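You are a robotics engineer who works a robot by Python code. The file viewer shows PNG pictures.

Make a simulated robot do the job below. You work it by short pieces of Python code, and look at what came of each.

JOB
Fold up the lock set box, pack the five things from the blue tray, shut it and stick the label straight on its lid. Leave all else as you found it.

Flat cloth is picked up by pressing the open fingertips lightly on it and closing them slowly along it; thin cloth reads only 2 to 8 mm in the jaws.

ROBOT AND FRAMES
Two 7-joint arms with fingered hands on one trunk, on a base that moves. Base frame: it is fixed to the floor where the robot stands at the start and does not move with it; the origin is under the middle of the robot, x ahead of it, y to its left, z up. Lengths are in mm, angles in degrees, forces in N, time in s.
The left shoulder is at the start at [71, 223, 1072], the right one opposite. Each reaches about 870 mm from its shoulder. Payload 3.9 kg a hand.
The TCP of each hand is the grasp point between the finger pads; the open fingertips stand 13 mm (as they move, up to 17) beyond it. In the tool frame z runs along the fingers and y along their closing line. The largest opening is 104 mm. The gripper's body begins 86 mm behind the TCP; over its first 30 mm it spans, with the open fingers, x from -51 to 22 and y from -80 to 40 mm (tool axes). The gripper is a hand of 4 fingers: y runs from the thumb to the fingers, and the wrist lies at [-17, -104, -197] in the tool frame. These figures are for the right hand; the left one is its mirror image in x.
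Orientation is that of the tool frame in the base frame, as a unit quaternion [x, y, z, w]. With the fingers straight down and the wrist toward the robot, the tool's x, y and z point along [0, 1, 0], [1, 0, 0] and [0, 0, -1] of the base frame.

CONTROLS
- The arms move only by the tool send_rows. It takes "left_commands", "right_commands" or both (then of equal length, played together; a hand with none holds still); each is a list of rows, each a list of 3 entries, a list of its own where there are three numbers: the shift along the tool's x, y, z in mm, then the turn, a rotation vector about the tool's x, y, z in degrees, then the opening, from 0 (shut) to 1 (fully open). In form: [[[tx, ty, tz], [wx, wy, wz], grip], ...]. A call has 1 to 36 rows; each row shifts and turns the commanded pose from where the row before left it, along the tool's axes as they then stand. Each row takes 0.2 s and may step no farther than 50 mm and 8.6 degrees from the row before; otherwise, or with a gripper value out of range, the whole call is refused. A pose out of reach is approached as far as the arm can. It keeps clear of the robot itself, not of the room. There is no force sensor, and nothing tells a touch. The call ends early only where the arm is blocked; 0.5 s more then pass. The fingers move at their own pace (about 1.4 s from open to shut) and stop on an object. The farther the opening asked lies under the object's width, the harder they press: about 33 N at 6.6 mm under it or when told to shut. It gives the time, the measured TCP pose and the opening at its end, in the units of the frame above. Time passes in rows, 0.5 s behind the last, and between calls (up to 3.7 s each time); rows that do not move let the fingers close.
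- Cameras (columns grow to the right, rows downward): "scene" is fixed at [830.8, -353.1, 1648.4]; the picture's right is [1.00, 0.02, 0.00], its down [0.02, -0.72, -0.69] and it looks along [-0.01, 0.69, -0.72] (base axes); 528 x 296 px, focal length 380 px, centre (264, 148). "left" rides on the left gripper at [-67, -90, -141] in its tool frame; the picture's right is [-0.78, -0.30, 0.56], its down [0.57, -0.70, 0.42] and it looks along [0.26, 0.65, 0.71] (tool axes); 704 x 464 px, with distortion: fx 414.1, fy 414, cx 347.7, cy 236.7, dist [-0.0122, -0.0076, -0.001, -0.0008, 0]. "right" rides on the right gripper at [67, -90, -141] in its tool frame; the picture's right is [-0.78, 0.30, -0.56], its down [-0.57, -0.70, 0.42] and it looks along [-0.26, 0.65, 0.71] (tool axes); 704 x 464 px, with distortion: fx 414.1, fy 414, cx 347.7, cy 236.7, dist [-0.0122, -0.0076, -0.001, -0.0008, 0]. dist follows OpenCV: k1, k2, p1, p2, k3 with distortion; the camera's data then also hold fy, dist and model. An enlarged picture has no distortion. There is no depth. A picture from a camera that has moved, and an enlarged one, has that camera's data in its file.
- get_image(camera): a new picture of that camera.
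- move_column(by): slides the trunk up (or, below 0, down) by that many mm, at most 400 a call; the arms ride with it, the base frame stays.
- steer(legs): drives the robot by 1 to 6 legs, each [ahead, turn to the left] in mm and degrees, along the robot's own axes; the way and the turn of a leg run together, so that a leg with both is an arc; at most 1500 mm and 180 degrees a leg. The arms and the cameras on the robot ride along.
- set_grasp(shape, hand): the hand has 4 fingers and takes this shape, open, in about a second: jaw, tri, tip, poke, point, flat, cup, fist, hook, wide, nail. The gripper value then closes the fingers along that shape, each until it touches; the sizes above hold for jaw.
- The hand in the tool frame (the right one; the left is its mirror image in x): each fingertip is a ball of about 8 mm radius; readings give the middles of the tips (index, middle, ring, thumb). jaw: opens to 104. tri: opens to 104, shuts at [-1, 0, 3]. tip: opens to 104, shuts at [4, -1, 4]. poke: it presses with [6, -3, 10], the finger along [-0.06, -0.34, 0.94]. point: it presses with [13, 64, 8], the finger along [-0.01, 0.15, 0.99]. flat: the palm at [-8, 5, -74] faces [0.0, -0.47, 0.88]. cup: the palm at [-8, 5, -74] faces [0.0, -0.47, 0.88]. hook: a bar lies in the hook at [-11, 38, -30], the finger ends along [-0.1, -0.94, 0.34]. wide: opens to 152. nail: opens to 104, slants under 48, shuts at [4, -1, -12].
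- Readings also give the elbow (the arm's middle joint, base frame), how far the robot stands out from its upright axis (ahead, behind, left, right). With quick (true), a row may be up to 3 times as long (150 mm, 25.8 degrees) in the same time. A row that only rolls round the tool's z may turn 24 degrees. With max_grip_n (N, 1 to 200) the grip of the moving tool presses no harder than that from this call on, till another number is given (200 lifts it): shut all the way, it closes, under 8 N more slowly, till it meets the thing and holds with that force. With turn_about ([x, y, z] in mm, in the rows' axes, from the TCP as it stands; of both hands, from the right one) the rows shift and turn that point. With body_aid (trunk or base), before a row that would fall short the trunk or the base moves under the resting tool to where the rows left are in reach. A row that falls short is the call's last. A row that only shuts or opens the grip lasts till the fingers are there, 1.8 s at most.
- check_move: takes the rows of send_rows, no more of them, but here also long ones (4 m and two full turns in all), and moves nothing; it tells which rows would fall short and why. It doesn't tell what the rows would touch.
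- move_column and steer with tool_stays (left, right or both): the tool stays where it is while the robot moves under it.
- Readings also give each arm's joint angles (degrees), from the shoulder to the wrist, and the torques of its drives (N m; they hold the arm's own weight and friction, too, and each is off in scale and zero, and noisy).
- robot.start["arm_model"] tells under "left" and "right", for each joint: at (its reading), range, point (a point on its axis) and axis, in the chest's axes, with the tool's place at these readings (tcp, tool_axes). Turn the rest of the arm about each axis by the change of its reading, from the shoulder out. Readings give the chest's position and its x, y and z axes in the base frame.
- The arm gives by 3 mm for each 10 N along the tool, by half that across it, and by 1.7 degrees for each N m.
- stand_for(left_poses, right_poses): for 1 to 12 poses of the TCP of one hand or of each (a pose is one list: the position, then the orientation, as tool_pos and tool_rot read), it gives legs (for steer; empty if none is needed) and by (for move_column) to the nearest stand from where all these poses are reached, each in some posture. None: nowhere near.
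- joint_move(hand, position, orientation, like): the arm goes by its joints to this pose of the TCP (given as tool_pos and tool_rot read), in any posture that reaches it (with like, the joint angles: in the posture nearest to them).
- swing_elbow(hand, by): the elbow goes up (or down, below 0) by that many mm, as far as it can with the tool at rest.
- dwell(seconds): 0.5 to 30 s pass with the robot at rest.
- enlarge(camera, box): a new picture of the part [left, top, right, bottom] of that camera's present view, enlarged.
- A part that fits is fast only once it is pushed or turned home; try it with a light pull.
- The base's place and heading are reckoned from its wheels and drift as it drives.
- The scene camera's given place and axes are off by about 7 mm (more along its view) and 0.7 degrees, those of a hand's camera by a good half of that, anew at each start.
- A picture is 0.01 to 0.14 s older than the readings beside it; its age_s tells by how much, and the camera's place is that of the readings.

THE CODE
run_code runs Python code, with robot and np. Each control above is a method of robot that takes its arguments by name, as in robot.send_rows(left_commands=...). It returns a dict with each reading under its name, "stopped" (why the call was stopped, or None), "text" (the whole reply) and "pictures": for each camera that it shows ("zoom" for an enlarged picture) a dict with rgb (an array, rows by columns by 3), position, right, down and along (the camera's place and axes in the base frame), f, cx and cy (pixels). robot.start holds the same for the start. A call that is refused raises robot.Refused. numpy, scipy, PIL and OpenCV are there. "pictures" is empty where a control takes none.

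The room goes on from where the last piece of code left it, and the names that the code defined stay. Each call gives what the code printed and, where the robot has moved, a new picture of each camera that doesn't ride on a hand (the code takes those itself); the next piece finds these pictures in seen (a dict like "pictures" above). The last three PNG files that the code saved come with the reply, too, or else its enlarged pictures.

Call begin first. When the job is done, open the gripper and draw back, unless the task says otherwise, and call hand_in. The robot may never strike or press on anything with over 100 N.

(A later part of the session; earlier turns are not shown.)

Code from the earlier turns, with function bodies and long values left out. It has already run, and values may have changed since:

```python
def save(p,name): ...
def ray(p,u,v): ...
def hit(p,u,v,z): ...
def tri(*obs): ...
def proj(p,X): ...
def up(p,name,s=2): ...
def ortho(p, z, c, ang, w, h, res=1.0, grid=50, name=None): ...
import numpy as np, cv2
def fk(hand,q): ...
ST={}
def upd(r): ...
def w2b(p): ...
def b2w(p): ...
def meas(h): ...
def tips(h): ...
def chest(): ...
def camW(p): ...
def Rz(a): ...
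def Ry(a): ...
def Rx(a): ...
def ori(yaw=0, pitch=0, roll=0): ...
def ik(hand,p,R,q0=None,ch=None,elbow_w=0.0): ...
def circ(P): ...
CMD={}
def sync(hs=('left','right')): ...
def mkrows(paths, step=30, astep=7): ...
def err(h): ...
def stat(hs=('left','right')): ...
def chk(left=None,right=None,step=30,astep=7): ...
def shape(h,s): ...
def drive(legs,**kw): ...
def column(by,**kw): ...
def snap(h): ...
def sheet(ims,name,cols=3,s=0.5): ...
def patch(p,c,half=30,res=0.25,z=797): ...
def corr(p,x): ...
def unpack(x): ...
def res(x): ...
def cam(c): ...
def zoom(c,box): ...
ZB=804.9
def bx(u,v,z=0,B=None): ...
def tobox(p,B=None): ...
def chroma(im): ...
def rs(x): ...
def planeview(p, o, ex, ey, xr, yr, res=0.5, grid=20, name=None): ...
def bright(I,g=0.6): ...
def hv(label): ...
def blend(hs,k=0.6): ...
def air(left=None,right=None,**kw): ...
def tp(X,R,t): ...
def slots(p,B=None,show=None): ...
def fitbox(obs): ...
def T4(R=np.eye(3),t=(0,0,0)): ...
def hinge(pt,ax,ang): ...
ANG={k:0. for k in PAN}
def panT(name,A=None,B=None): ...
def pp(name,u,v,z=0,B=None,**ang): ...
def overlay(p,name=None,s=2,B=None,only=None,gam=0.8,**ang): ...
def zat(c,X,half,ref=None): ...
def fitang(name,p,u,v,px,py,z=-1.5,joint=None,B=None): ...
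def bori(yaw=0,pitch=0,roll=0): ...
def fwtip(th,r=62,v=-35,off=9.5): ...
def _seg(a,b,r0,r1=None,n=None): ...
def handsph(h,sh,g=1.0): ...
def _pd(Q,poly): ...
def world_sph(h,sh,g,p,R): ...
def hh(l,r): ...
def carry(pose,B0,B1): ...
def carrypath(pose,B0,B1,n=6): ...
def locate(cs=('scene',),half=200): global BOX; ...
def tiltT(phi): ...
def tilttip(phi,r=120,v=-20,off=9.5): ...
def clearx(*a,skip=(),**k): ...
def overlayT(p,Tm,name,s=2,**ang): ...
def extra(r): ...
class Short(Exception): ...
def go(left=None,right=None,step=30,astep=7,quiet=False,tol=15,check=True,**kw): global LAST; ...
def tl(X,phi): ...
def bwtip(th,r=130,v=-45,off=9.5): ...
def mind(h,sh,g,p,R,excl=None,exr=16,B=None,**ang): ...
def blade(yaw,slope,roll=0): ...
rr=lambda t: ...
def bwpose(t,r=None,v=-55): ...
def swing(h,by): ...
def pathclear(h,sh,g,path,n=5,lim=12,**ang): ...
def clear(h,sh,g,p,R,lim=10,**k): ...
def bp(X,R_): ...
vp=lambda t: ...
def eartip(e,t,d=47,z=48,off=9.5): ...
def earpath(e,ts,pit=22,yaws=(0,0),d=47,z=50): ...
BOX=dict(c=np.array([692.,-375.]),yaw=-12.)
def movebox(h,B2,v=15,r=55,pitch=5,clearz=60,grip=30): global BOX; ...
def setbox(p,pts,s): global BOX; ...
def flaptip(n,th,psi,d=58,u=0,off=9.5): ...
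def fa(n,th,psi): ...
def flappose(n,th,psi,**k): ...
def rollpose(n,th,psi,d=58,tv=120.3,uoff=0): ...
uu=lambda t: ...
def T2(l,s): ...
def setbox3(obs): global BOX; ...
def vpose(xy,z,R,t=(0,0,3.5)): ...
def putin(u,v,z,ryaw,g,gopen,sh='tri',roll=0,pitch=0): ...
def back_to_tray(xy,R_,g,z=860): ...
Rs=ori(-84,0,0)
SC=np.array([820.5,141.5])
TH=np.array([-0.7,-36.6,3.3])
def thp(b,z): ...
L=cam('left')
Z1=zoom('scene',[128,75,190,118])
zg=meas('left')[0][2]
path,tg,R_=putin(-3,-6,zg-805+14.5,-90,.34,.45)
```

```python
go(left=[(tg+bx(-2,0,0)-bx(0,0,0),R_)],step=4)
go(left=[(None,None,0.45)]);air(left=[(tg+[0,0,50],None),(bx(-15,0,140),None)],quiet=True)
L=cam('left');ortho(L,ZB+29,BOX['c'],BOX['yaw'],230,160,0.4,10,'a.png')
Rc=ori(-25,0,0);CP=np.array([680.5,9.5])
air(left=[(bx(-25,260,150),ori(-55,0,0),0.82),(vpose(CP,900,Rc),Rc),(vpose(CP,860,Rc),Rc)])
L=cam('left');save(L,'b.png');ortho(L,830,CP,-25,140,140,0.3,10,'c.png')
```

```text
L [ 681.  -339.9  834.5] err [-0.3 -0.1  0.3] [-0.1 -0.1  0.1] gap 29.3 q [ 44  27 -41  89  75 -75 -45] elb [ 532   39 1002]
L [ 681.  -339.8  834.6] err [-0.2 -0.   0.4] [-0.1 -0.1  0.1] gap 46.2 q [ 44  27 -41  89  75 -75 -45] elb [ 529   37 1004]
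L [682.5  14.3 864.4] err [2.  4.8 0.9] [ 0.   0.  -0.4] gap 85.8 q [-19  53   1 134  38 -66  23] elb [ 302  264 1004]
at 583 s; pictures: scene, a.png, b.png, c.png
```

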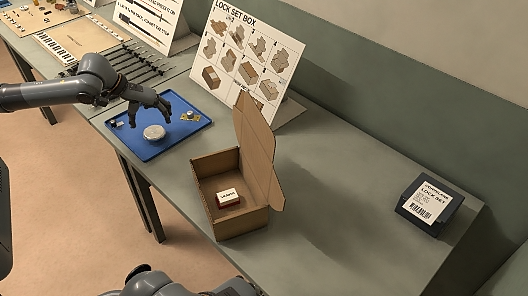

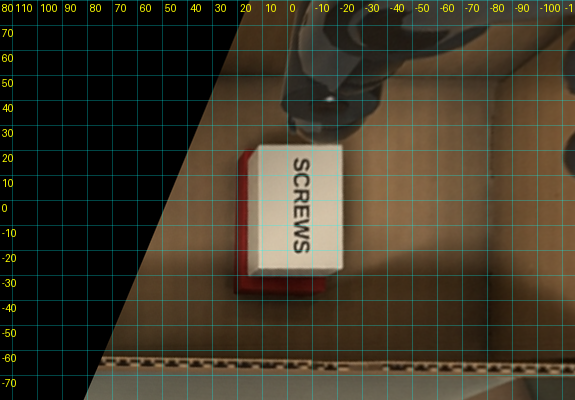

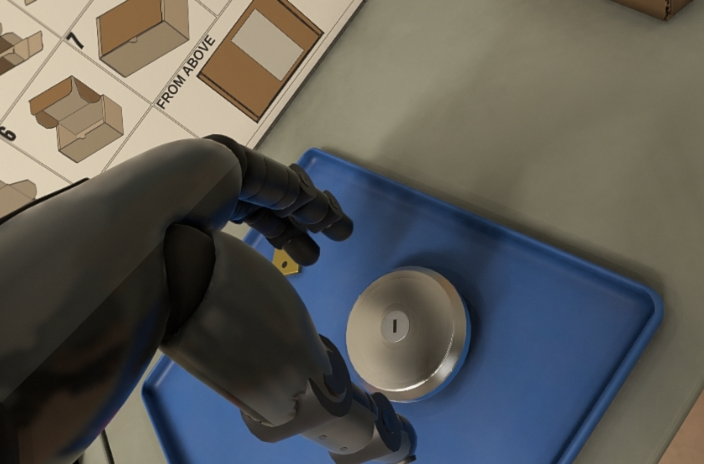

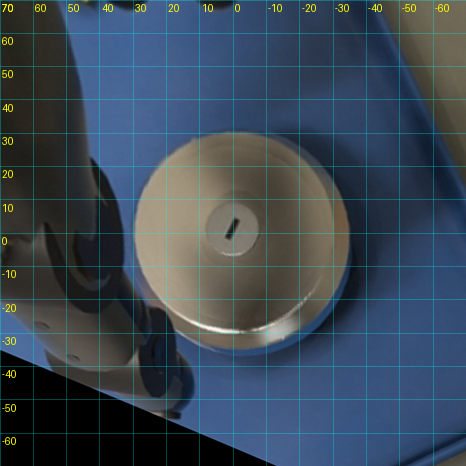

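```python
CP=np.array([681.3,9.5])
air(left=[(vpose(CP,845,Rc),Rc,0.78)],step=10);air(left=[(vpose(CP,836,Rc),Rc)],step=10)
go(left=[(vpose(CP,820,Rc),Rc)],step=6)
t0=np.array(ST['left_joint torques'])
go(left=[(None,None,0.0)],max_grip_n=20);print(tips('left'));zg=meas('left')[0][2]
go(left=[(CMD['left'][0]+[0,0,45],None)],step=10);print(np.array(ST['left_joint torques'])-t0)
save(cam('left'),'a.png');up(zoom('scene',[125,95,185,145]),'b.png',1)
```

```text
L [681.   11.3 848.4] err [-0.3  1.8 -0.1] [0.1 0.  0.1] gap 78.6 q [-18  52  -2 133  35 -65  24] elb [303 261 998]
L [680.6   9.5 839.2] err [-0.7  0.  -0.3] [0.1 0.1 0.1] gap 79.5 q [-19  51  -3 132  34 -64  24] elb [302 257 997]
L [682.    9.4 824. ] err [ 0.7 -0.1  0.5] [0.1 0.1 0.1] gap 79.5 q [-18  50  -5 130  32 -62  24] elb [302 255 985]
L [681.8   9.6 824. ] err [0.5 0.1 0.5] [0.1 0.  0.1] gap 59.9 q [-18  50  -5 130  32 -62  24] elb [302 255 985]
[[712.1 -15.8 819.6]
 [719.9   3.9 820.4]
 [687.9  39.  878.8]
 [646.8  26.2 821.5]]
L [682.8   7.2 868.8] err [ 1.5 -2.3  0.3] [0.1 0.  0.1] gap 56.4 q [-17  53   0 135  37 -68  25] elb [310 259 999]
[ 1.3  0.7  0.8 -0.5 -0.1 -0.1  0. ]
at 589 s; pictures: scene, a.png, b.png
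```

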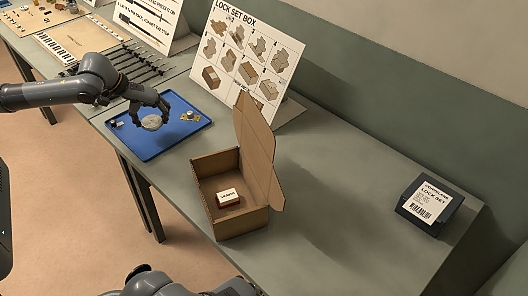

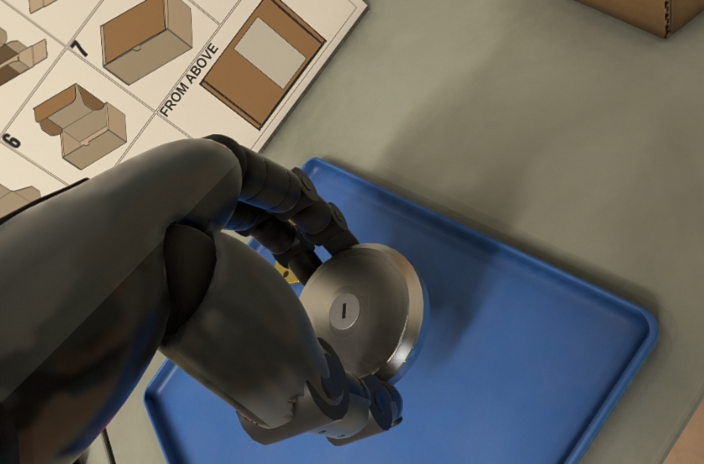

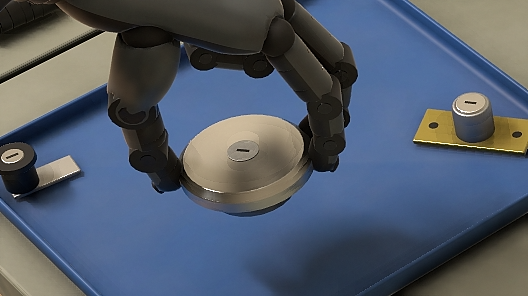

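```python
print(ST['left_fingertips'])
go(left=[(CMD['left'][0]+[0,0,-30],None)],step=10);print(ST['left_fingertips'])
upd(robot.dwell(seconds=2));stat(['left']);print(ST['left_fingertips'])
L=cam('left');save(zat('left',meas('left')[0],60,L),'a.png');up(zoom('scene',[130,108,180,150]),'b.png',1.5) if False else save(zoom('scene',[130,108,180,150]),'b.png')
```

```text
[[-9.5, 37.5, 4.1], [11.1, 35.9, 3.5], [29.7, -5.6, -63.5], [0.0, -37.4, 2.7]]
L [681.8   9.7 837.5] err [ 0.5  0.2 -1. ] [0.1 0.1 0.1] gap 56.4 q [-19  51  -3 132  33 -64  24] elb [298 258 991]
[[-9.5, 37.5, 4.1], [11.4, 34.8, 3.5], [29.7, -5.6, -63.5], [0.0, -37.4, 2.7]]
L [681.8   9.6 837.9] err [ 0.5  0.1 -0.6] [0.1 0.  0.1] gap 56.4 q [-18  51  -3 132  33 -64  24] elb [298 258 991]
[[-9.5, 37.5, 4.1], [11.4, 34.8, 3.5], [29.7, -5.6, -63.5], [0.0, -37.4, 2.7]]
at 592 s; pictures: scene, a.png, b.png
```

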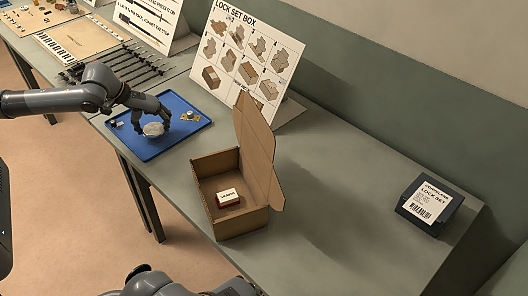

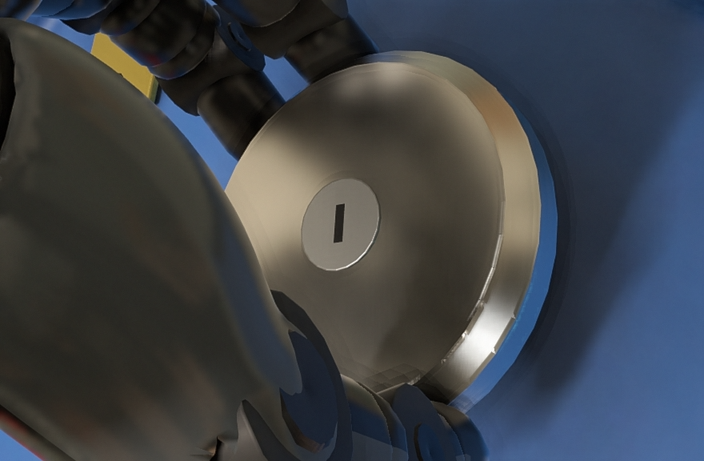

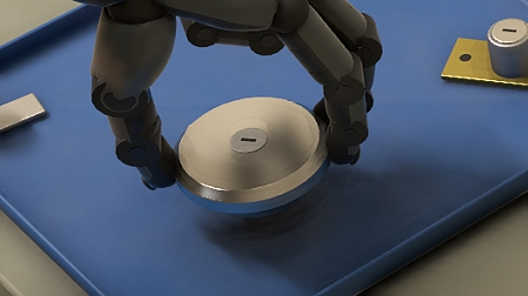

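```python
path,tg,R_=putin(-2,51,21,0,.56,.72)
air(left=path[:3],step=20,astep=4);print(ST['left_fingertips'])
air(left=path[3:4],quiet=True);air(left=path[4:],step=15)
overlay(zat('scene',bx(0,30,30),130),'a.png',1.5,only=['base'])
```

```text
['ok', 'ok', 'ok', 'middle-lid:12', 'middle-bw:7 ring-iL:9 ring-tL:9'] ['middle-bw:5', 'thumb-fw:8', 'ring-iL:9', 'ring-tL:9']
L [ 695.3 -285.   945.3] err [-0.2 -0.8  0.4] [ 0.1  0.  -0. ] gap 55.8 q [ 39  33 -44 118  22 -95  58] elb [514  75 995]
[[-9.5, 37.5, 4.1], [11.4, 34.8, 3.5], [29.7, -5.6, -63.5], [0.0, -37.4, 2.7]]
L [ 706.6 -290.4  839.5] err [ 1.7 -2.6 -0.4] [ 0.   0.  -0.2] gap 55.8 q [ 32  32 -51 108  14 -80  60] elb [492  84 971]
at 600 s; pictures: scene, a.png
```

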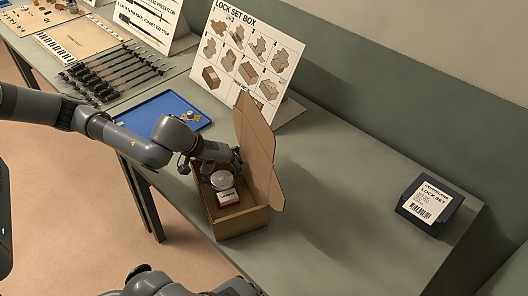

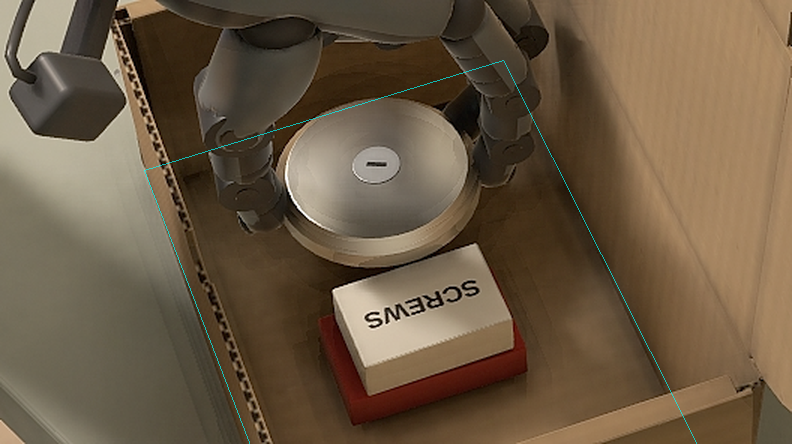

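```python
tg=bx(-2,54,20.5)
go(left=[(tg,R_)],step=4)
go(left=[(None,None,0.6),(None,None,0.66),(None,None,0.72)]);air(left=[(tg+[0,0,40],None),(bx(-8,50,140),None)],quiet=True)
L=cam('left');ortho(L,ZB+26,BOX['c'],BOX['yaw'],230,160,0.4,10,'a.png')
overlay(zat('scene',bx(0,30,30),130),'b.png',1.5,only=['base'])
```

```text
L [ 705.6 -284.4  826.5] err [-0.4  0.6  1.1] [-0.   0.  -0.2] gap 55.8 q [ 31  32 -52 108  13 -78  60] elb [486  88 966]
L [ 705.6 -284.5  826.6] err [-0.3  0.5  1.2] [-0.   0.  -0.2] gap 75.2 q [ 31  32 -52 108  13 -78  60] elb [484  87 968]
at 604 s; pictures: scene, a.png, b.png
```

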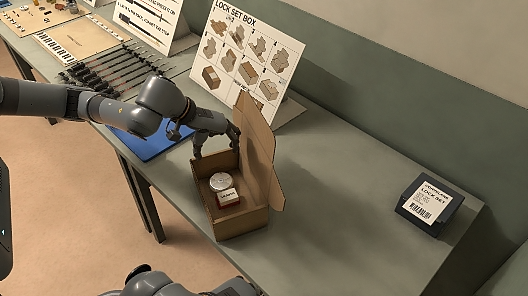

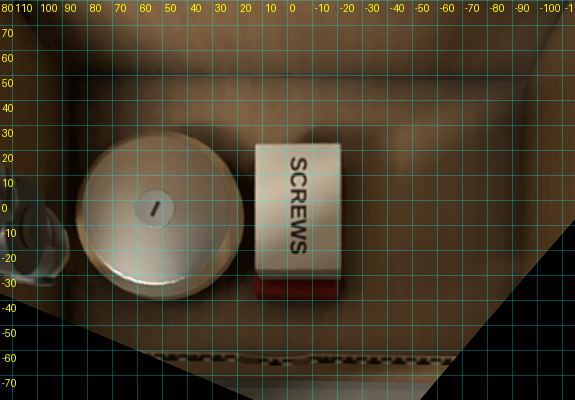

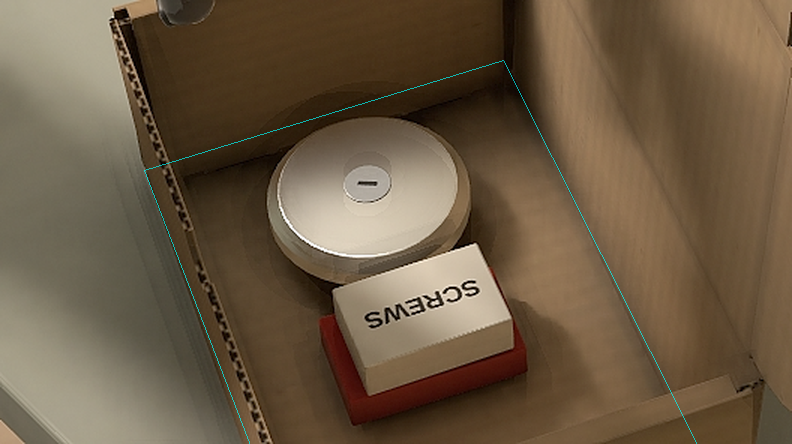

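```python
Rt=ori(-53,0,0);SL=np.array([816.3,6.])
air(left=[(bx(-25,260,150),ori(-45,0,0),0.28),(vpose(SL+[-30,0],910,Rt),Rt),(vpose(SL,860,Rt),Rt)])
air(left=[(vpose(SL,850,Rt),Rt)],quiet=True)
L=cam('left');ortho(L,826.5,SL,-53,100,100,0.25,10,'a.png');Z1=zoom('scene',[165,90,215,135]);ortho(Z1,826.5,SL,-53,100,100,0.25,10,'b.png')
```

```text
L [816.   10.4 861.7] err [-0.3  4.4 -1.8] [-0.3  0.3  0.2] gap 29.2 q [ 13  57  -8 100  72 -65 -20] elb [ 439  226 1023]
at 608 s; pictures: scene, a.png, b.png
```

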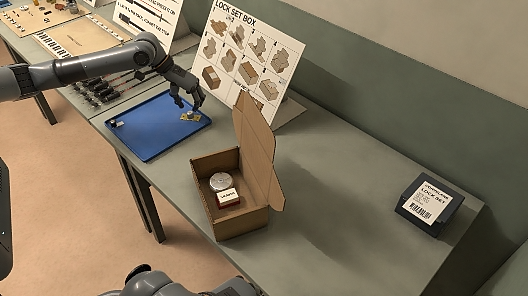

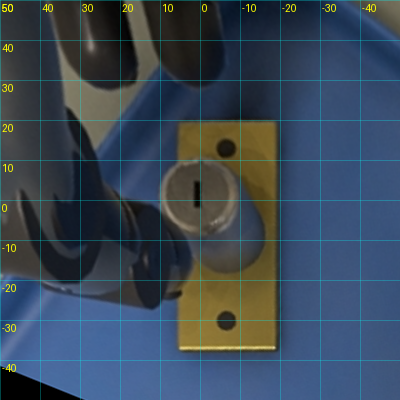

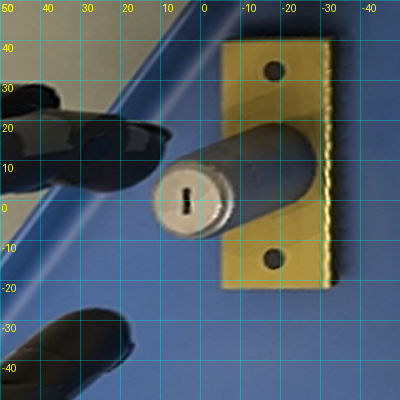

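```python
SL2=SL+Rz(-53)[:2,:2]@[0.5,0.0]
air(left=[(vpose(SL2,840,Rt),Rt)],quiet=True)
go(left=[(vpose(SL2,819,Rt),Rt)],step=6)
go(left=[(None,None,0.0)],max_grip_n=12);print(ST['left_fingertips']);zg=meas('left')[0][2]
go(left=[(CMD['left'][0]+[-3,0,10],None),(CMD['left'][0]+[-8,0,45],None)],step=10)
L=cam('left');save(L,'a.png');save(zoom('scene',[165,85,215,130]),'b.png')
```

```text
L [816.6   4.4 823.6] err [-0.  -1.2  1.1] [-0.2  0.1  0.2] gap 29.2 q [ 13  54 -11  96  69 -62 -22] elb [ 436  217 1010]
L [816.3   4.1 823.2] err [-0.3 -1.5  0.7] [-0.2  0.1  0.2] gap 15.6 q [ 13  54 -11  97  69 -62 -22] elb [ 436  217 1010]
[[-8.3, 17.6, 3.9], [11.1, 12.3, 3.5], [29.9, -6.8, -53.1], [0.3, -17.0, 2.9]]
L [808.    7.3 866.5] err [-0.6  1.7 -1. ] [-0.2  0.1  0.2] gap 15.1 q [ 12  58  -8 102  71 -66 -18] elb [ 435  230 1026]
at 612 s; pictures: scene, a.png, b.png
```

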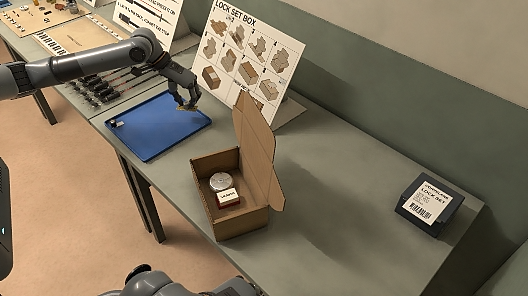

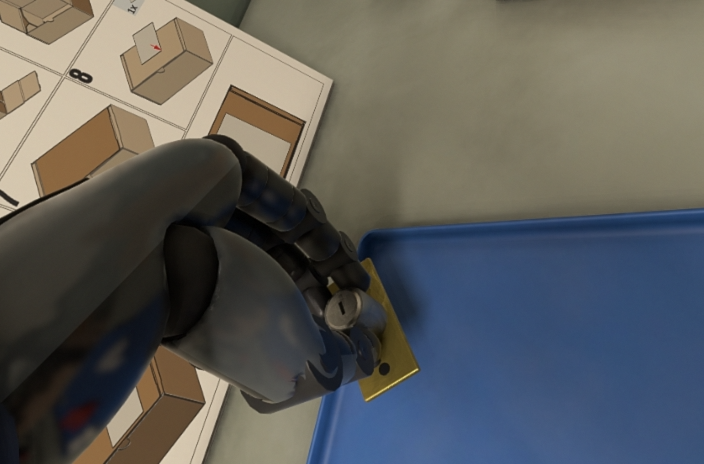

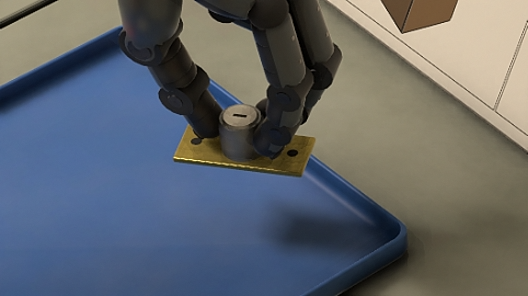

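```python
path,tg,R_=putin(-2,-44,zg-805+1.2,0,.16,.27)
air(left=path[:3],quiet=True,step=25);air(left=path[3:4],quiet=True);air(left=[(tg+[0,0,30],R_)],step=15);air(left=[(tg+[0,0,14],R_)],step=8,quiet=True)
go(left=[(tg,R_)],step=4)
go(left=[(None,None,0.27)]);air(left=[(tg+[0,0,40],None),(bx(-8,-20,140),None)],quiet=True)
overlay(zat('scene',bx(0,0,30),130),'a.png',1.5,only=['base'])
Rd=ori(-88,0,0);SD=np.array([612,140.3])
air(left=[(bx(-40,260,150),ori(-55,0,0),0.3),(vpose(SD+[40,-30],910,Rd),Rd)],quiet=True)
shape('left','tip');air(left=[(vpose(SD,860,Rd),Rd,0.3)]);print(ST['left_fingertips'])
L=cam('left');ortho(L,828,SD,0,100,100,0.25,10,'b.png');Z1=zoom('scene',[90,100,140,145]);ortho(Z1,828,SD,0,100,100,0.25,10,'c.png')
```

```text
['ok', 'ok', 'ok', 'ok', 'ok'] []
L [ 669.  -377.2  853.8] err [-1.3 -0.9 -0.5] [ 0.  -0.1  0.1] gap 15.8 q [ 42  21 -59 101  13 -86  68] elb [511  12 979]
L [ 668.9 -374.6  824.3] err [-1.4  1.7 -0. ] [-0.2  0.2 -0. ] gap 14.7 q [ 40  21 -61  98  11 -82  69] elb [505  14 973]
L [ 668.9 -374.7  824.3] err [-1.4  1.6 -0. ] [-0.2  0.2 -0. ] gap 27.8 q [ 40  21 -61  98  11 -82  69] elb [503  15 974]
L [609.8 140.8 863.1] err [-2.2  0.5 -0.4] [0.5 0.  0.2] gap 50.3 q [-28  56  29 119  98 -87 -66] elb [ 273  284 1033]
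[[-9.0, 29.2, 4.4], [11.0, -4.3, -46.2], [30.2, -6.1, -53.9], [-0.6, -34.4, 2.8]]
at 631 s; pictures: scene, a.png, b.png, c.png
```

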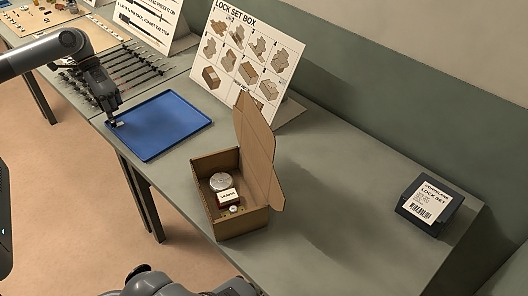

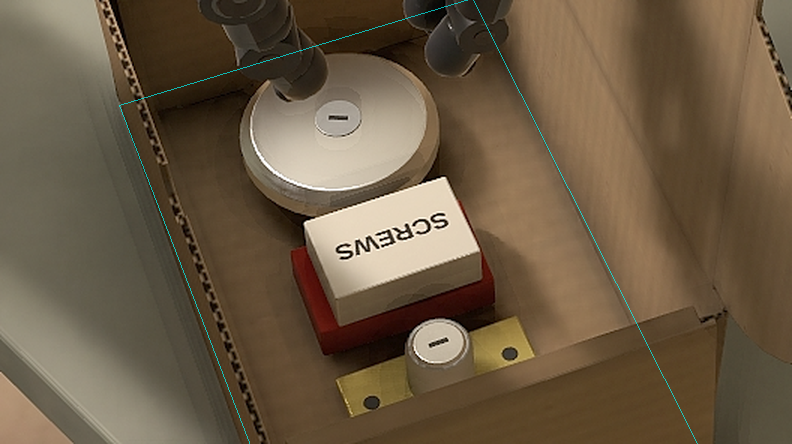

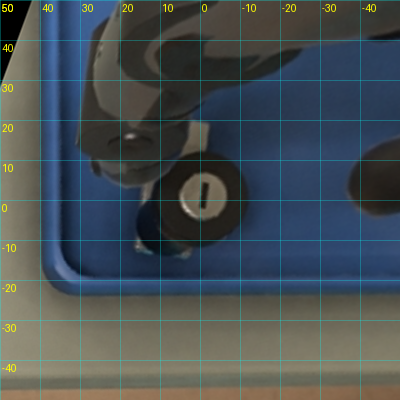

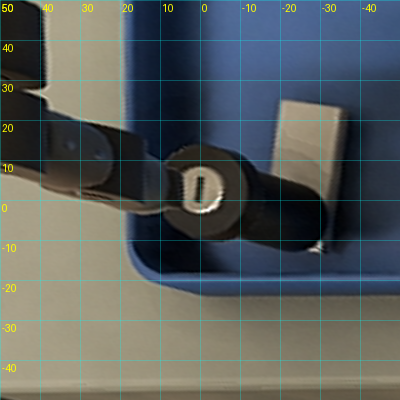

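```python
SD=np.array([613.3,139.8]);Rd=ori(-5,0,0)
air(left=[(vpose(SD+[10,0],885,Rd),ori(-45,0,0)),(vpose(SD,875,Rd),Rd)],quiet=True)
shape('left','tri');air(left=[(None,None,0.32)],quiet=True);air(left=[(vpose(SD,850,Rd),Rd)],step=10);air(left=[(vpose(SD,842,Rd),Rd)],step=10);print(tips('left'))
go(left=[(vpose(SD,824.5,Rd),Rd)],step=5)
go(left=[(None,None,0.0)],max_grip_n=8);print(ST['left_fingertips'],tips('left'));zg=meas('left')[0][2]
go(left=[(CMD['left'][0]+[3,0,8],None),(CMD['left'][0]+[10,-5,25],None)],step=6)
L=cam('left');save(L,'a.png');save(zoom('scene',[90,95,140,140]),'b.png')
```

```text
L [613.4 140.8 850.2] err [ 0.1  1.  -3.3] [-0.1 -0.  -0.2] gap 32.9 q [-41  35  19 141  31 -66  20] elb [169 228 989]
L [613.9 139.9 845.4] err [ 0.6  0.1 -0.1] [ 0.  -0.   0.4] gap 32.9 q [-40  34  18 140  30 -66  20] elb [171 228 990]
[[636.9 129.9 840.6]
 [638.4 149.1 840.9]
 [610.3 170.5 899.3]
 [588.8 141.8 842.1]]
L [613.7 139.7 829.4] err [ 0.4 -0.1  1.4] [ 0.1 -0.1 -0.2] gap 32.9 q [-41  34  16 138  28 -63  20] elb [170 222 985]
L [612.2 139.8 828.8] err [-1.1  0.   0.8] [ 0.1 -0.1 -0.2] gap 14.8 q [-41  34  16 138  28 -63  20] elb [168 223 987]
[[-8.0, 16.7, 3.5], [10.3, 13.6, 4.5], [30.0, -7.2, -55.9], [0.1, -16.8, 2.6]] [[628.1 130.3 825.3]
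 [626.7 148.8 824.3]
 [607.7 170.2 884.8]
 [595.5 141.4 826.2]]
L [622.7 134.6 856. ] err [-0.6 -0.2  3. ] [ 0.1 -0.1 -0.2] gap 15.0 q [-38  36  18 140  31 -68  21] elb [183 227 985]
at 643 s; pictures: scene, a.png, b.png
```

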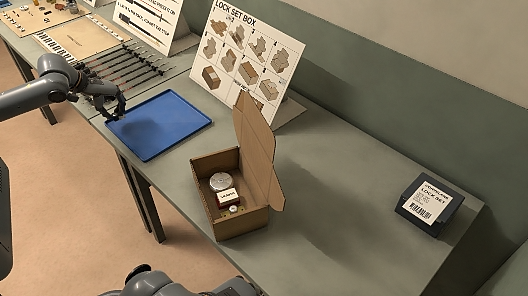

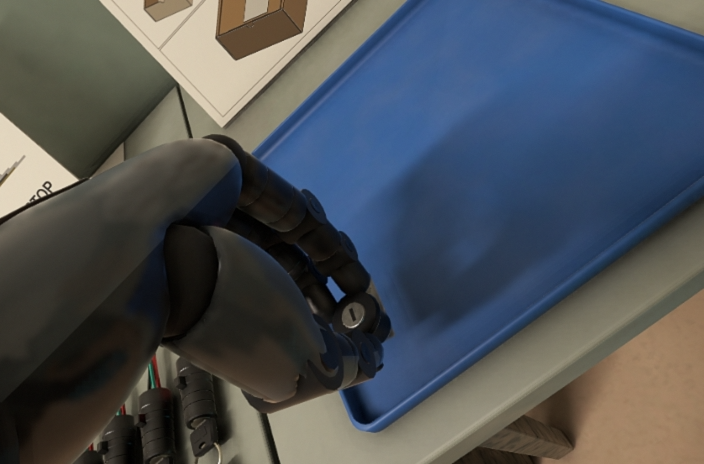

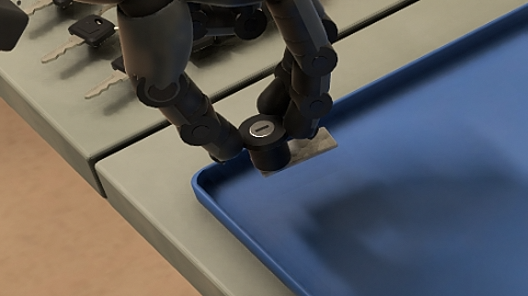

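```python
air(left=[([720,40,920],ori(-25,0,0))],quiet=True,step=25)
path,tg,R_=putin(-8,-72,zg-805+1.2,0,.16,.30)
air(left=path[:3],quiet=True,step=25);air(left=path[3:4]);air(left=[(tg+[0,0,35],R_)],step=12);air(left=[(tg+[0,0,14],R_)],step=8)
save(cam('left'),'a.png')
go(left=[(tg,R_)],step=4)
go(left=[(None,None,0.30)]);air(left=[(tg+[0,0,40],None),(bx(-8,-65,120),None),(bx(-15,20,150),None)],quiet=True)
L=cam('left');ortho(L,ZB+24,BOX['c'],BOX['yaw'],230,160,0.4,10,'b.png')
overlay(zat('scene',bx(0,0,40),170),'c.png',1.5)
```

```text
['ok', 'ok', 'ok', 'ok', 'index-iR:7 index-tR:8 index-ebR:10'] ['index-iR:7', 'index-tR:8', 'thumb-fw:10']
L [ 654.7 -401.4  913.9] err [ 0.2 -1.2 -1. ] [ 0.1 -0.1  0.1] gap 14.9 q [ 46  15 -54 102  13 -95  65] elb [513 -25 987]
L [ 654.4 -400.3  864.8] err [-0.  -0.1 -0.1] [ 0.1 -0.1  0.1] gap 13.3 q [ 42  16 -58  99  10 -89  67] elb [502 -13 974]
L [ 654.8 -401.1  842.9] err [ 0.4 -0.9 -1. ] [ 0.1 -0.1  0.1] gap 14.8 q [ 41  16 -59  97   9 -86  68] elb [497 -13 971]
L [ 654.3 -399.7  835.6] err [-0.2  0.5  5.7] [-0.2 -0.3 -0. ] gap 15.8 q [ 40  16 -60  96   8 -85  68] elb [494 -12 964]
L [ 652.7 -399.7  830.5] err [-1.8  0.5  0.6] [0.1 0.2 0.1] gap 31.7 q [ 40  16 -60  96   8 -84  68] elb [493 -11 964]
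at 658 s; pictures: scene, a.png, b.png, c.png
```

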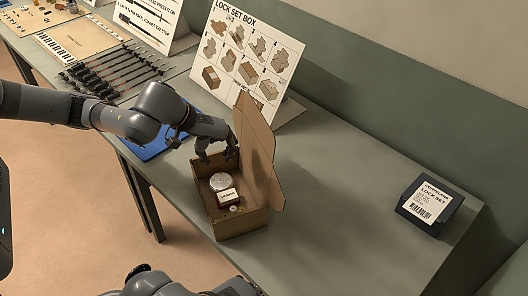

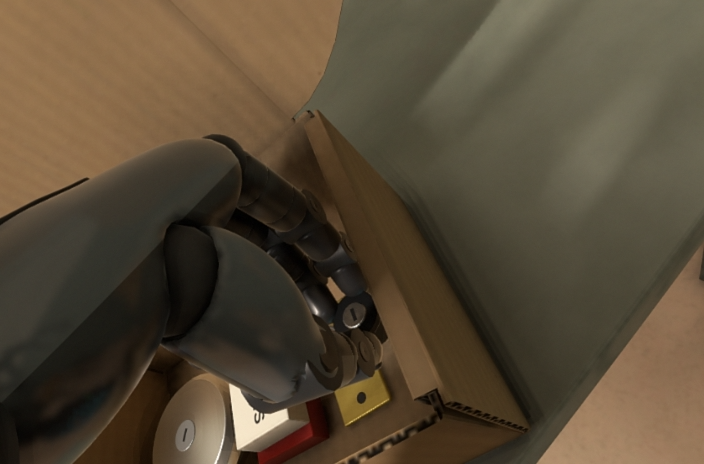

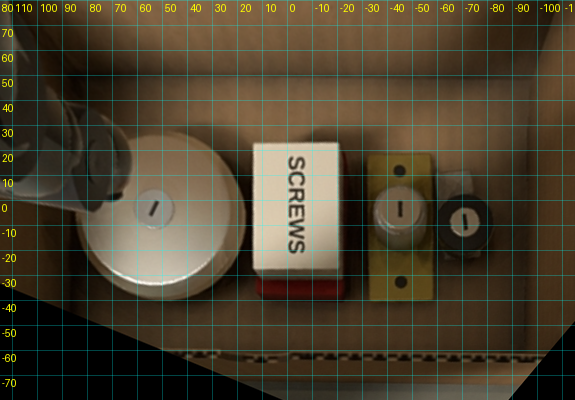

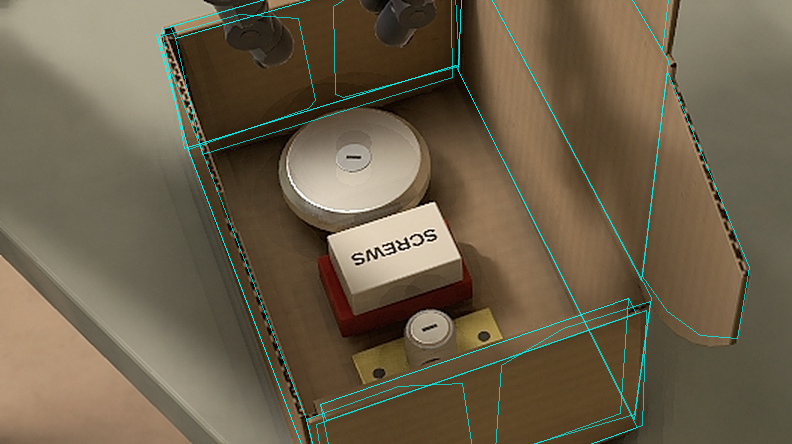

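```python
Z=zat('scene',bx(60,0,170),260);overlay(Z,'a.png',2)
def tuckpose(tau,lam,pit,rho=62,v=-8,yaw=0):
    R_=bori(yaw,pit,0);return (tp(pp('tuck',278+rho,v,-1.5,tuck=tau,lid=lam),R_,[0,0,3]),R_)
TS=[(0,0.5,14),(6,4,17),(14,7,22),(24,9,29),(36,10,37),(48,10,45),(60,9,52),(72,7,59),(84,5,65),(95,3,70)]
Rl=bori(-90,0,0);plW=tp(bx(-18,106,60),Rl,[0,0,3])
print(clearx('left','jaw',.4,plW,Rl,lim=15))
for tau,lam,pit in TS[::3]:
    w=tuckpose(tau,lam,pit);print(tau,clear('right','jaw',0.03,*w,tuck=tau,lid=lam),hh(('jaw',.1,plW,Rl),('jaw',0,*w)),clearx('left','jaw',.1,plW,Rl,lim=15,tuck=tau,lid=lam,skip=('iL','sL','tL','efL','ebL')))
    for dz in(0,80):
        q,e,el=ik('right',*w,[20,30,-30,100,0,-40,20],(chest()[0]+[0,0,dz],chest()[1]));print('   ',dz,np.round(q),round(e,1),np.round(el))
```

```text
[]
0 ring-tuck:-4 index-tuck:-3 middle-tuck:-3 thumb-tuck:-2 132 []
    0 [ 64.  31. -49. 103.  24. -94.  67.] 0.0 [ 394. -556. 1092.]
    80 [ 51.  25. -47. 101.  10. -89.  64.] 0.0 [ 369. -535. 1103.]
24 index-tuck:-2 middle-tuck:-2 ring-tuck:-2 thumb-tuck:-2 126 []
    0 [ 38.   9. -39. 114. -20. -92.  48.] 0.0 [ 340. -464.  956.]
    80 [ 28.  12. -44. 111. -26. -83.  54.] 0.0 [ 295. -471. 1007.]
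60 index-tuck:-3 middle-tuck:-3 ring-tuck:-2 thumb-tuck:-2 102 []
    0 [ 19.  13. -48. 115. -53. -69.  62.] 0.0 [ 250. -468.  906.]
    80 [ 13.  16. -51. 107. -62. -63.  76.] 0.0 [ 216. -477.  978.]
95 index-tuck:-4 middle-tuck:-4 thumb-tuck:-3 ring-tuck:-2 75 []
    0 [ 12.  15. -46. 103. -85. -54.  91.] 0.0 [ 210. -472.  896.]
    80 [   3.   10.  -40.   92. -105.  -48.  108.] 0.0 [ 177. -437.  964.]
at 658 s; pictures: a.png
```

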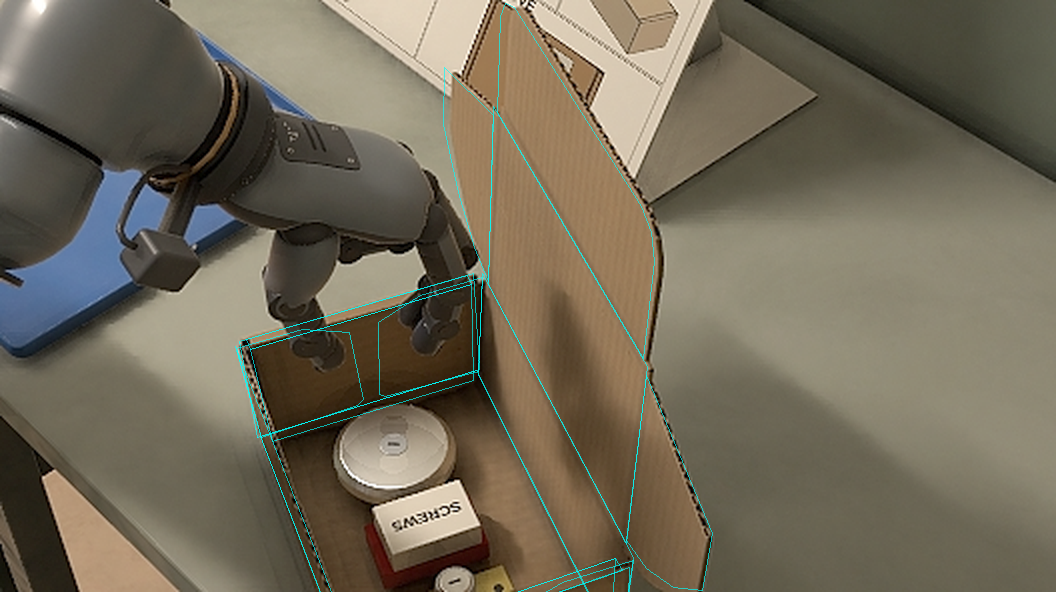

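```python
air(left=[(bx(-35,110,150),bori(-60,0,0))],quiet=True)
column(80,tool_stays='left')
shape('left','jaw');air(left=[(bx(-22,106,135),Rl,0.42)])
shape('right','jaw')
air(right=[(bx(-90,-190,240),bori(15,10,0),0.4),(bx(-40,-120,280),bori(10,10,0))])
L=cam('left');R=cam('right');overlay(L,'a.png',1.5);overlay(R,'b.png',1.5)
Z=zat('scene',bx(0,0,60),200);overlay(Z,'c.png',2,only=[])
```

```text
chest [ 149.6 -163.6 1250.1] None
L [ 706.3 -228.8  941.4] err [0.1 0.5 1.5] [-0.3 -0.1  0. ] gap 47.8 q [ 37  41 -31  98  84 -82 -50] elb [ 519  112 1090]
R [ 605.3 -431.6 1084.2] err [-1.9  1.6 -0.7] [ 0.1  0.1 -0.1] gap 41.6 q [  19   12  -24  133    0 -101   26] elb [ 251 -478  989]
at 670 s; pictures: scene, a.png, b.png, c.png
```

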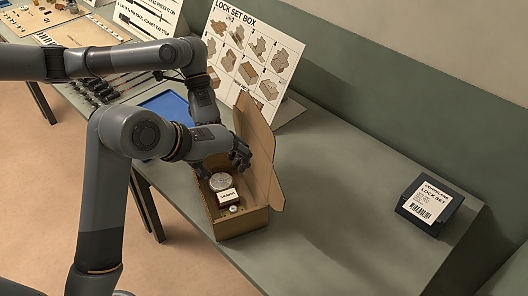

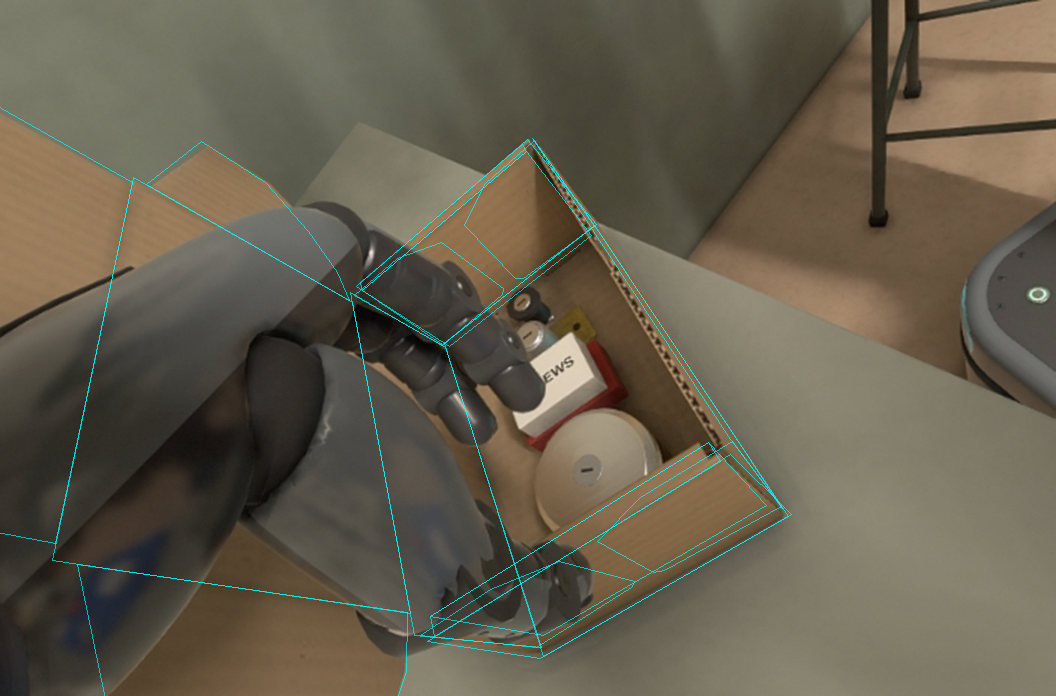

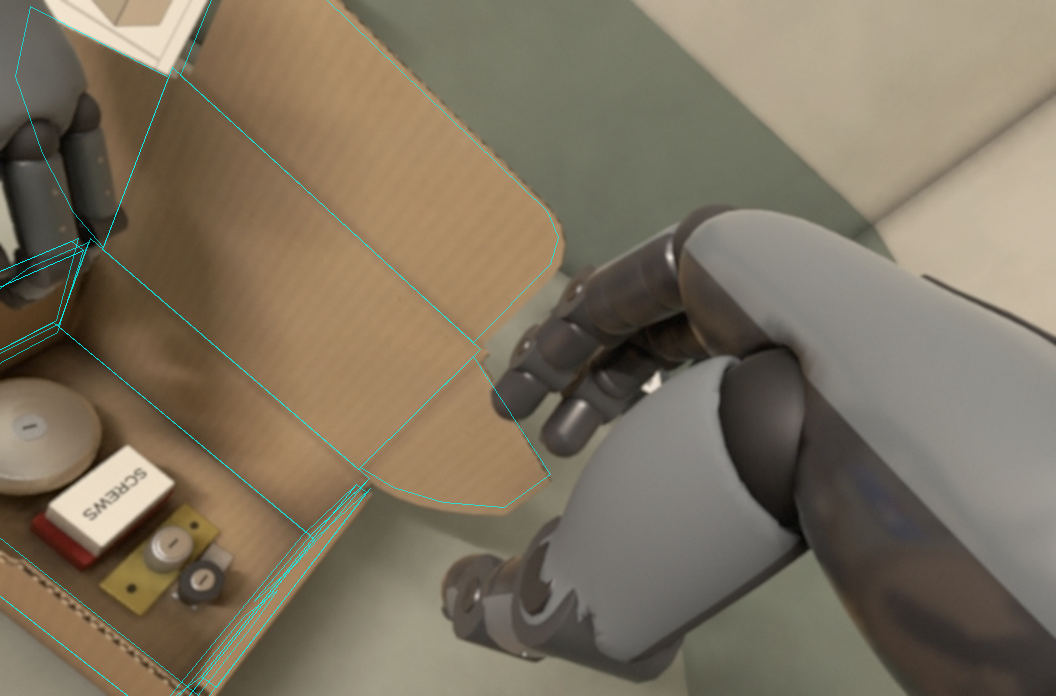

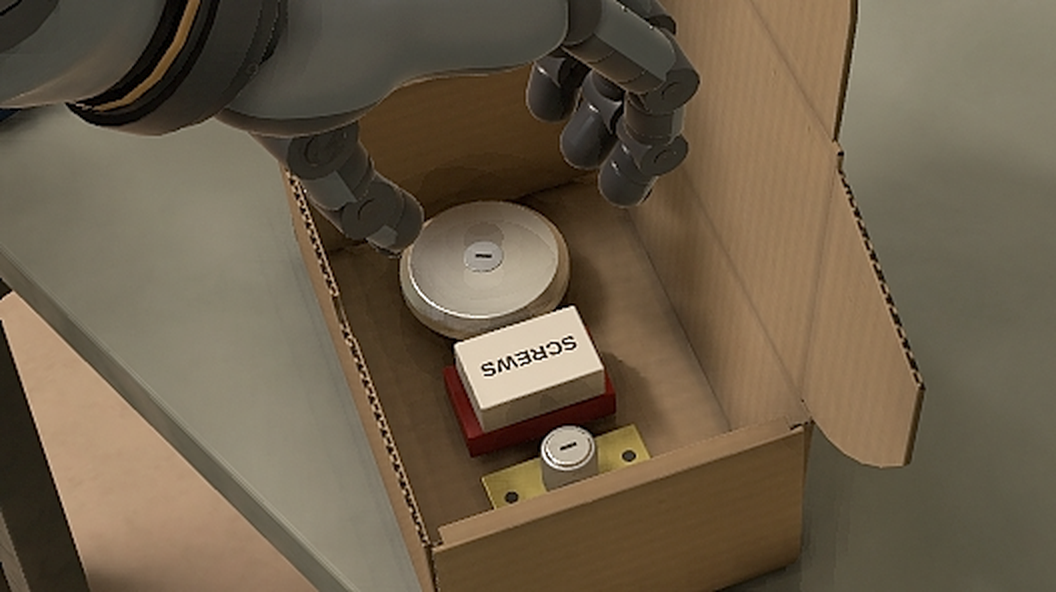

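```python
ANG.update(fw=88.5)
air(left=[(plW+[0,0,45],Rl,0.32)],quiet=True);air(left=[(plW,Rl)],step=12)
go(left=[(None,None,0.0)],max_grip_n=30);go(left=[(plW-[0,0,2.5],Rl)])
w=tuckpose(*TS[0])
app=[(bx(0,-60,335),bori(5,14,0),0.35),(w[0]+bx(-6,0,48)-bx(0,0,0),w[1]),(w[0],w[1])]
print(pathclear('right','jaw',.35,app),chk(right=app+[tuckpose(*a) for a in TS[1:]])[:200])
air(right=app[:2],quiet=True);air(right=app[2:],step=12)
go(right=[(None,None,0.0)],max_grip_n=20);print(ST['right_fingertips'])
overlay(zat('scene',bx(60,0,220),200),'a.png',1.5)
```

```text
L [ 710.6 -232.4  867.7] err [ 0.7 -1.6 -0.2] [ 0.1 -0.2  0. ] gap 33.4 q [ 35  36 -36  90  80 -76 -57] elb [ 507   99 1073]
L [ 710.7 -231.9  866.7] err [ 0.3 -0.1 -1.1] [-0. -0.  0.] gap 5.2 q [ 34  36 -36  90  80 -76 -58] elb [ 508  101 1073]
L [ 710.4 -231.6  866.5] err [ 0.5 -0.9  1.1] [ 0.  -0.2 -0.2] gap 5.0 q [ 34  37 -36  90  80 -76 -58] elb [ 509  101 1073]
['ok', 'ok', 'ok'] every row is in reach
right fingertips at the last pose, as now bent (base frame): [[742.0, 275.0, 1038.0], [750.0, 257.0, 1037.0], [755.0, 237.0, 1039.0], [726.0, 258.0, 983.0]]
R [ 763.7 -374.7 1080.4] err [ 1.5 -1.   0.6] [-0.  -0.2 -0.2] gap 37.0 q [ 44  12 -37  98  -2 -90  52] elb [ 363 -481 1060]
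R [ 763.8 -374.4 1079.9] err [ 0.7 -0.2 -0.2] [-0.1  0.1  0.3] gap 0.4 q [ 44  12 -37  98  -2 -90  51] elb [ 363 -481 1060]
[[7.0, 4.8, 2.6], [-10.5, 4.6, 4.0], [-29.9, 6.1, 1.6], [0.1, -9.6, 2.6]]
at 680 s; pictures: scene, a.png
```

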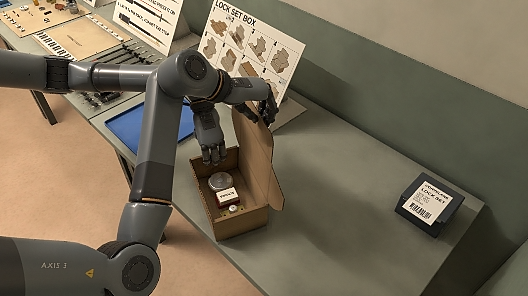

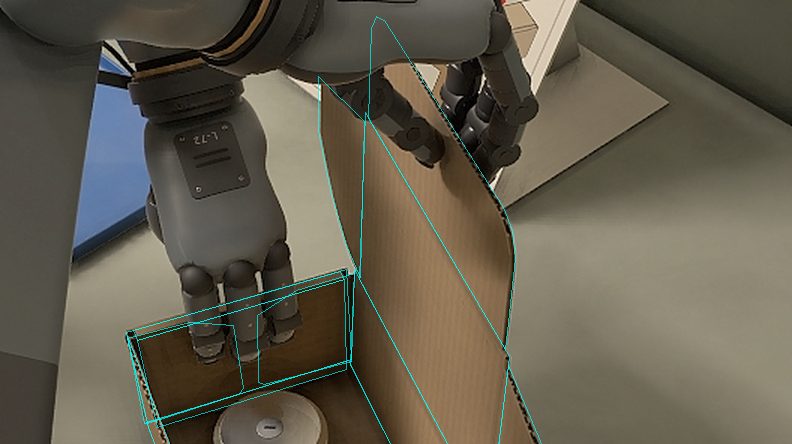

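```python
go(right=[tuckpose(*a) for a in TS[1:5]],step=6,astep=3)
overlay(zat('scene',bx(50,0,200),200),'a.png',1.5,tuck=36,lid=10)
overlay(cam('right'),'b.png',1.2,tuck=36,lid=10)
```

```text
R [ 699.3 -347.5 1070.8] err [-0.   1.5  7.8] [-0.1 -0.1  0.3] gap 0.2 q [ 28  21 -52 114 -32 -80  66] elb [ 284 -512 1014]
at 684 s; pictures: scene, a.png, b.png
```

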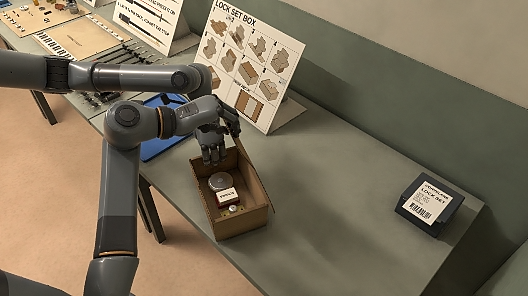

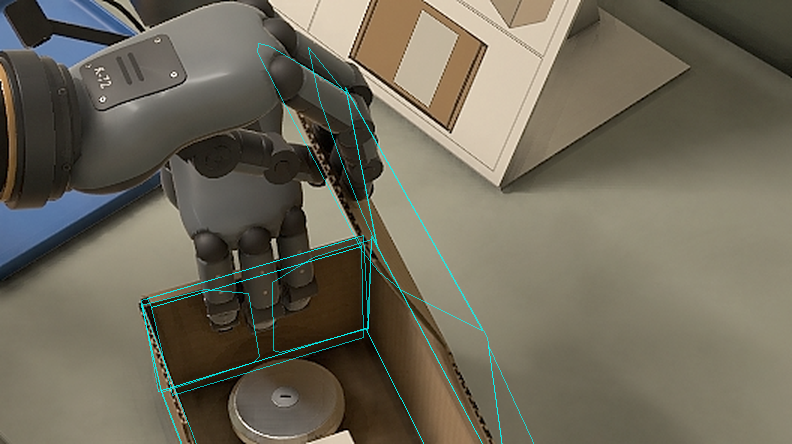

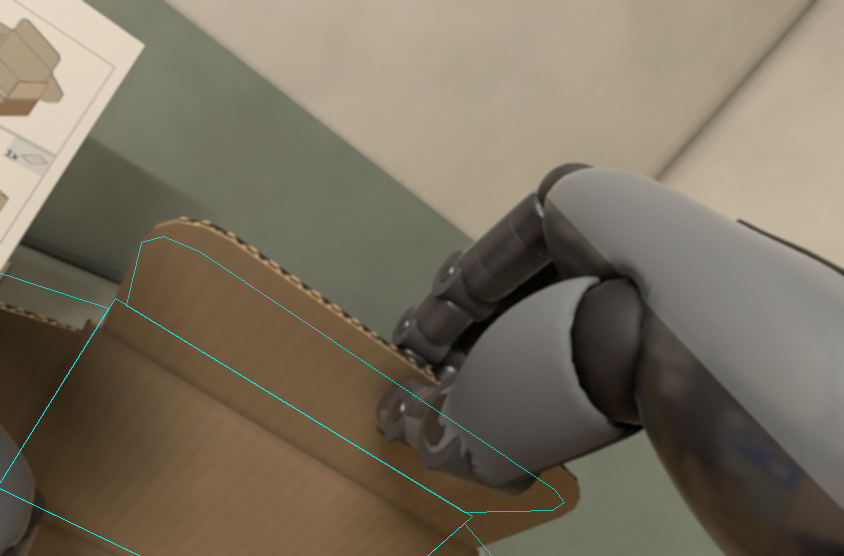

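```python
go(right=[tuckpose(26,13,40)],step=4,astep=3)
for pit in(46,52,58):
    go(right=[tuckpose(26,13,pit)],step=4,astep=3);print(ST['right_fingertips'])
    if err('right')[0][2]<2.0: break
overlay(zat('scene',bx(50,0,200),200),'a.png',1.5,tuck=26,lid=13)
overlay(cam('right'),'b.png',1.2,tuck=26,lid=13)
```

```text
R [ 699.5 -347.5 1071.1] err [0.9 1.2 4.4] [ 0.2 -0.2  0.4] gap 0.2 q [ 28  22 -54 114 -35 -79  69] elb [ 280 -517 1017]
R [ 699.1 -347.4 1070.8] err [0.7 1.3 4.3] [0.2 0.1 0.5] gap 0.2 q [ 27  24 -56 112 -42 -75  74] elb [ 271 -524 1019]
[[7.2, 6.2, 3.5], [-10.5, 4.6, 4.0], [-29.5, 6.1, 1.0], [0.1, -9.6, 2.6]]
R [ 699.  -347.5 1069.2] err [0.9 1.  2.9] [0.1 0.2 0.4] gap 0.2 q [ 26  25 -58 110 -50 -73  80] elb [ 265 -528 1016]
[[7.2, 6.2, 3.5], [-10.7, 6.3, 4.1], [-29.5, 6.1, 1.0], [0.1, -9.6, 2.6]]
R [ 697.1 -347.3 1068.7] err [-0.9  1.2  2.7] [0.  0.3 0.6] gap 0.2 q [ 26  27 -59 108 -58 -71  86] elb [ 259 -531 1019]
[[7.2, 6.2, 3.5], [-10.7, 6.3, 4.1], [-29.7, 7.2, 0.4], [0.2, -8.2, 2.8]]
at 686 s; pictures: scene, a.png, b.png
```

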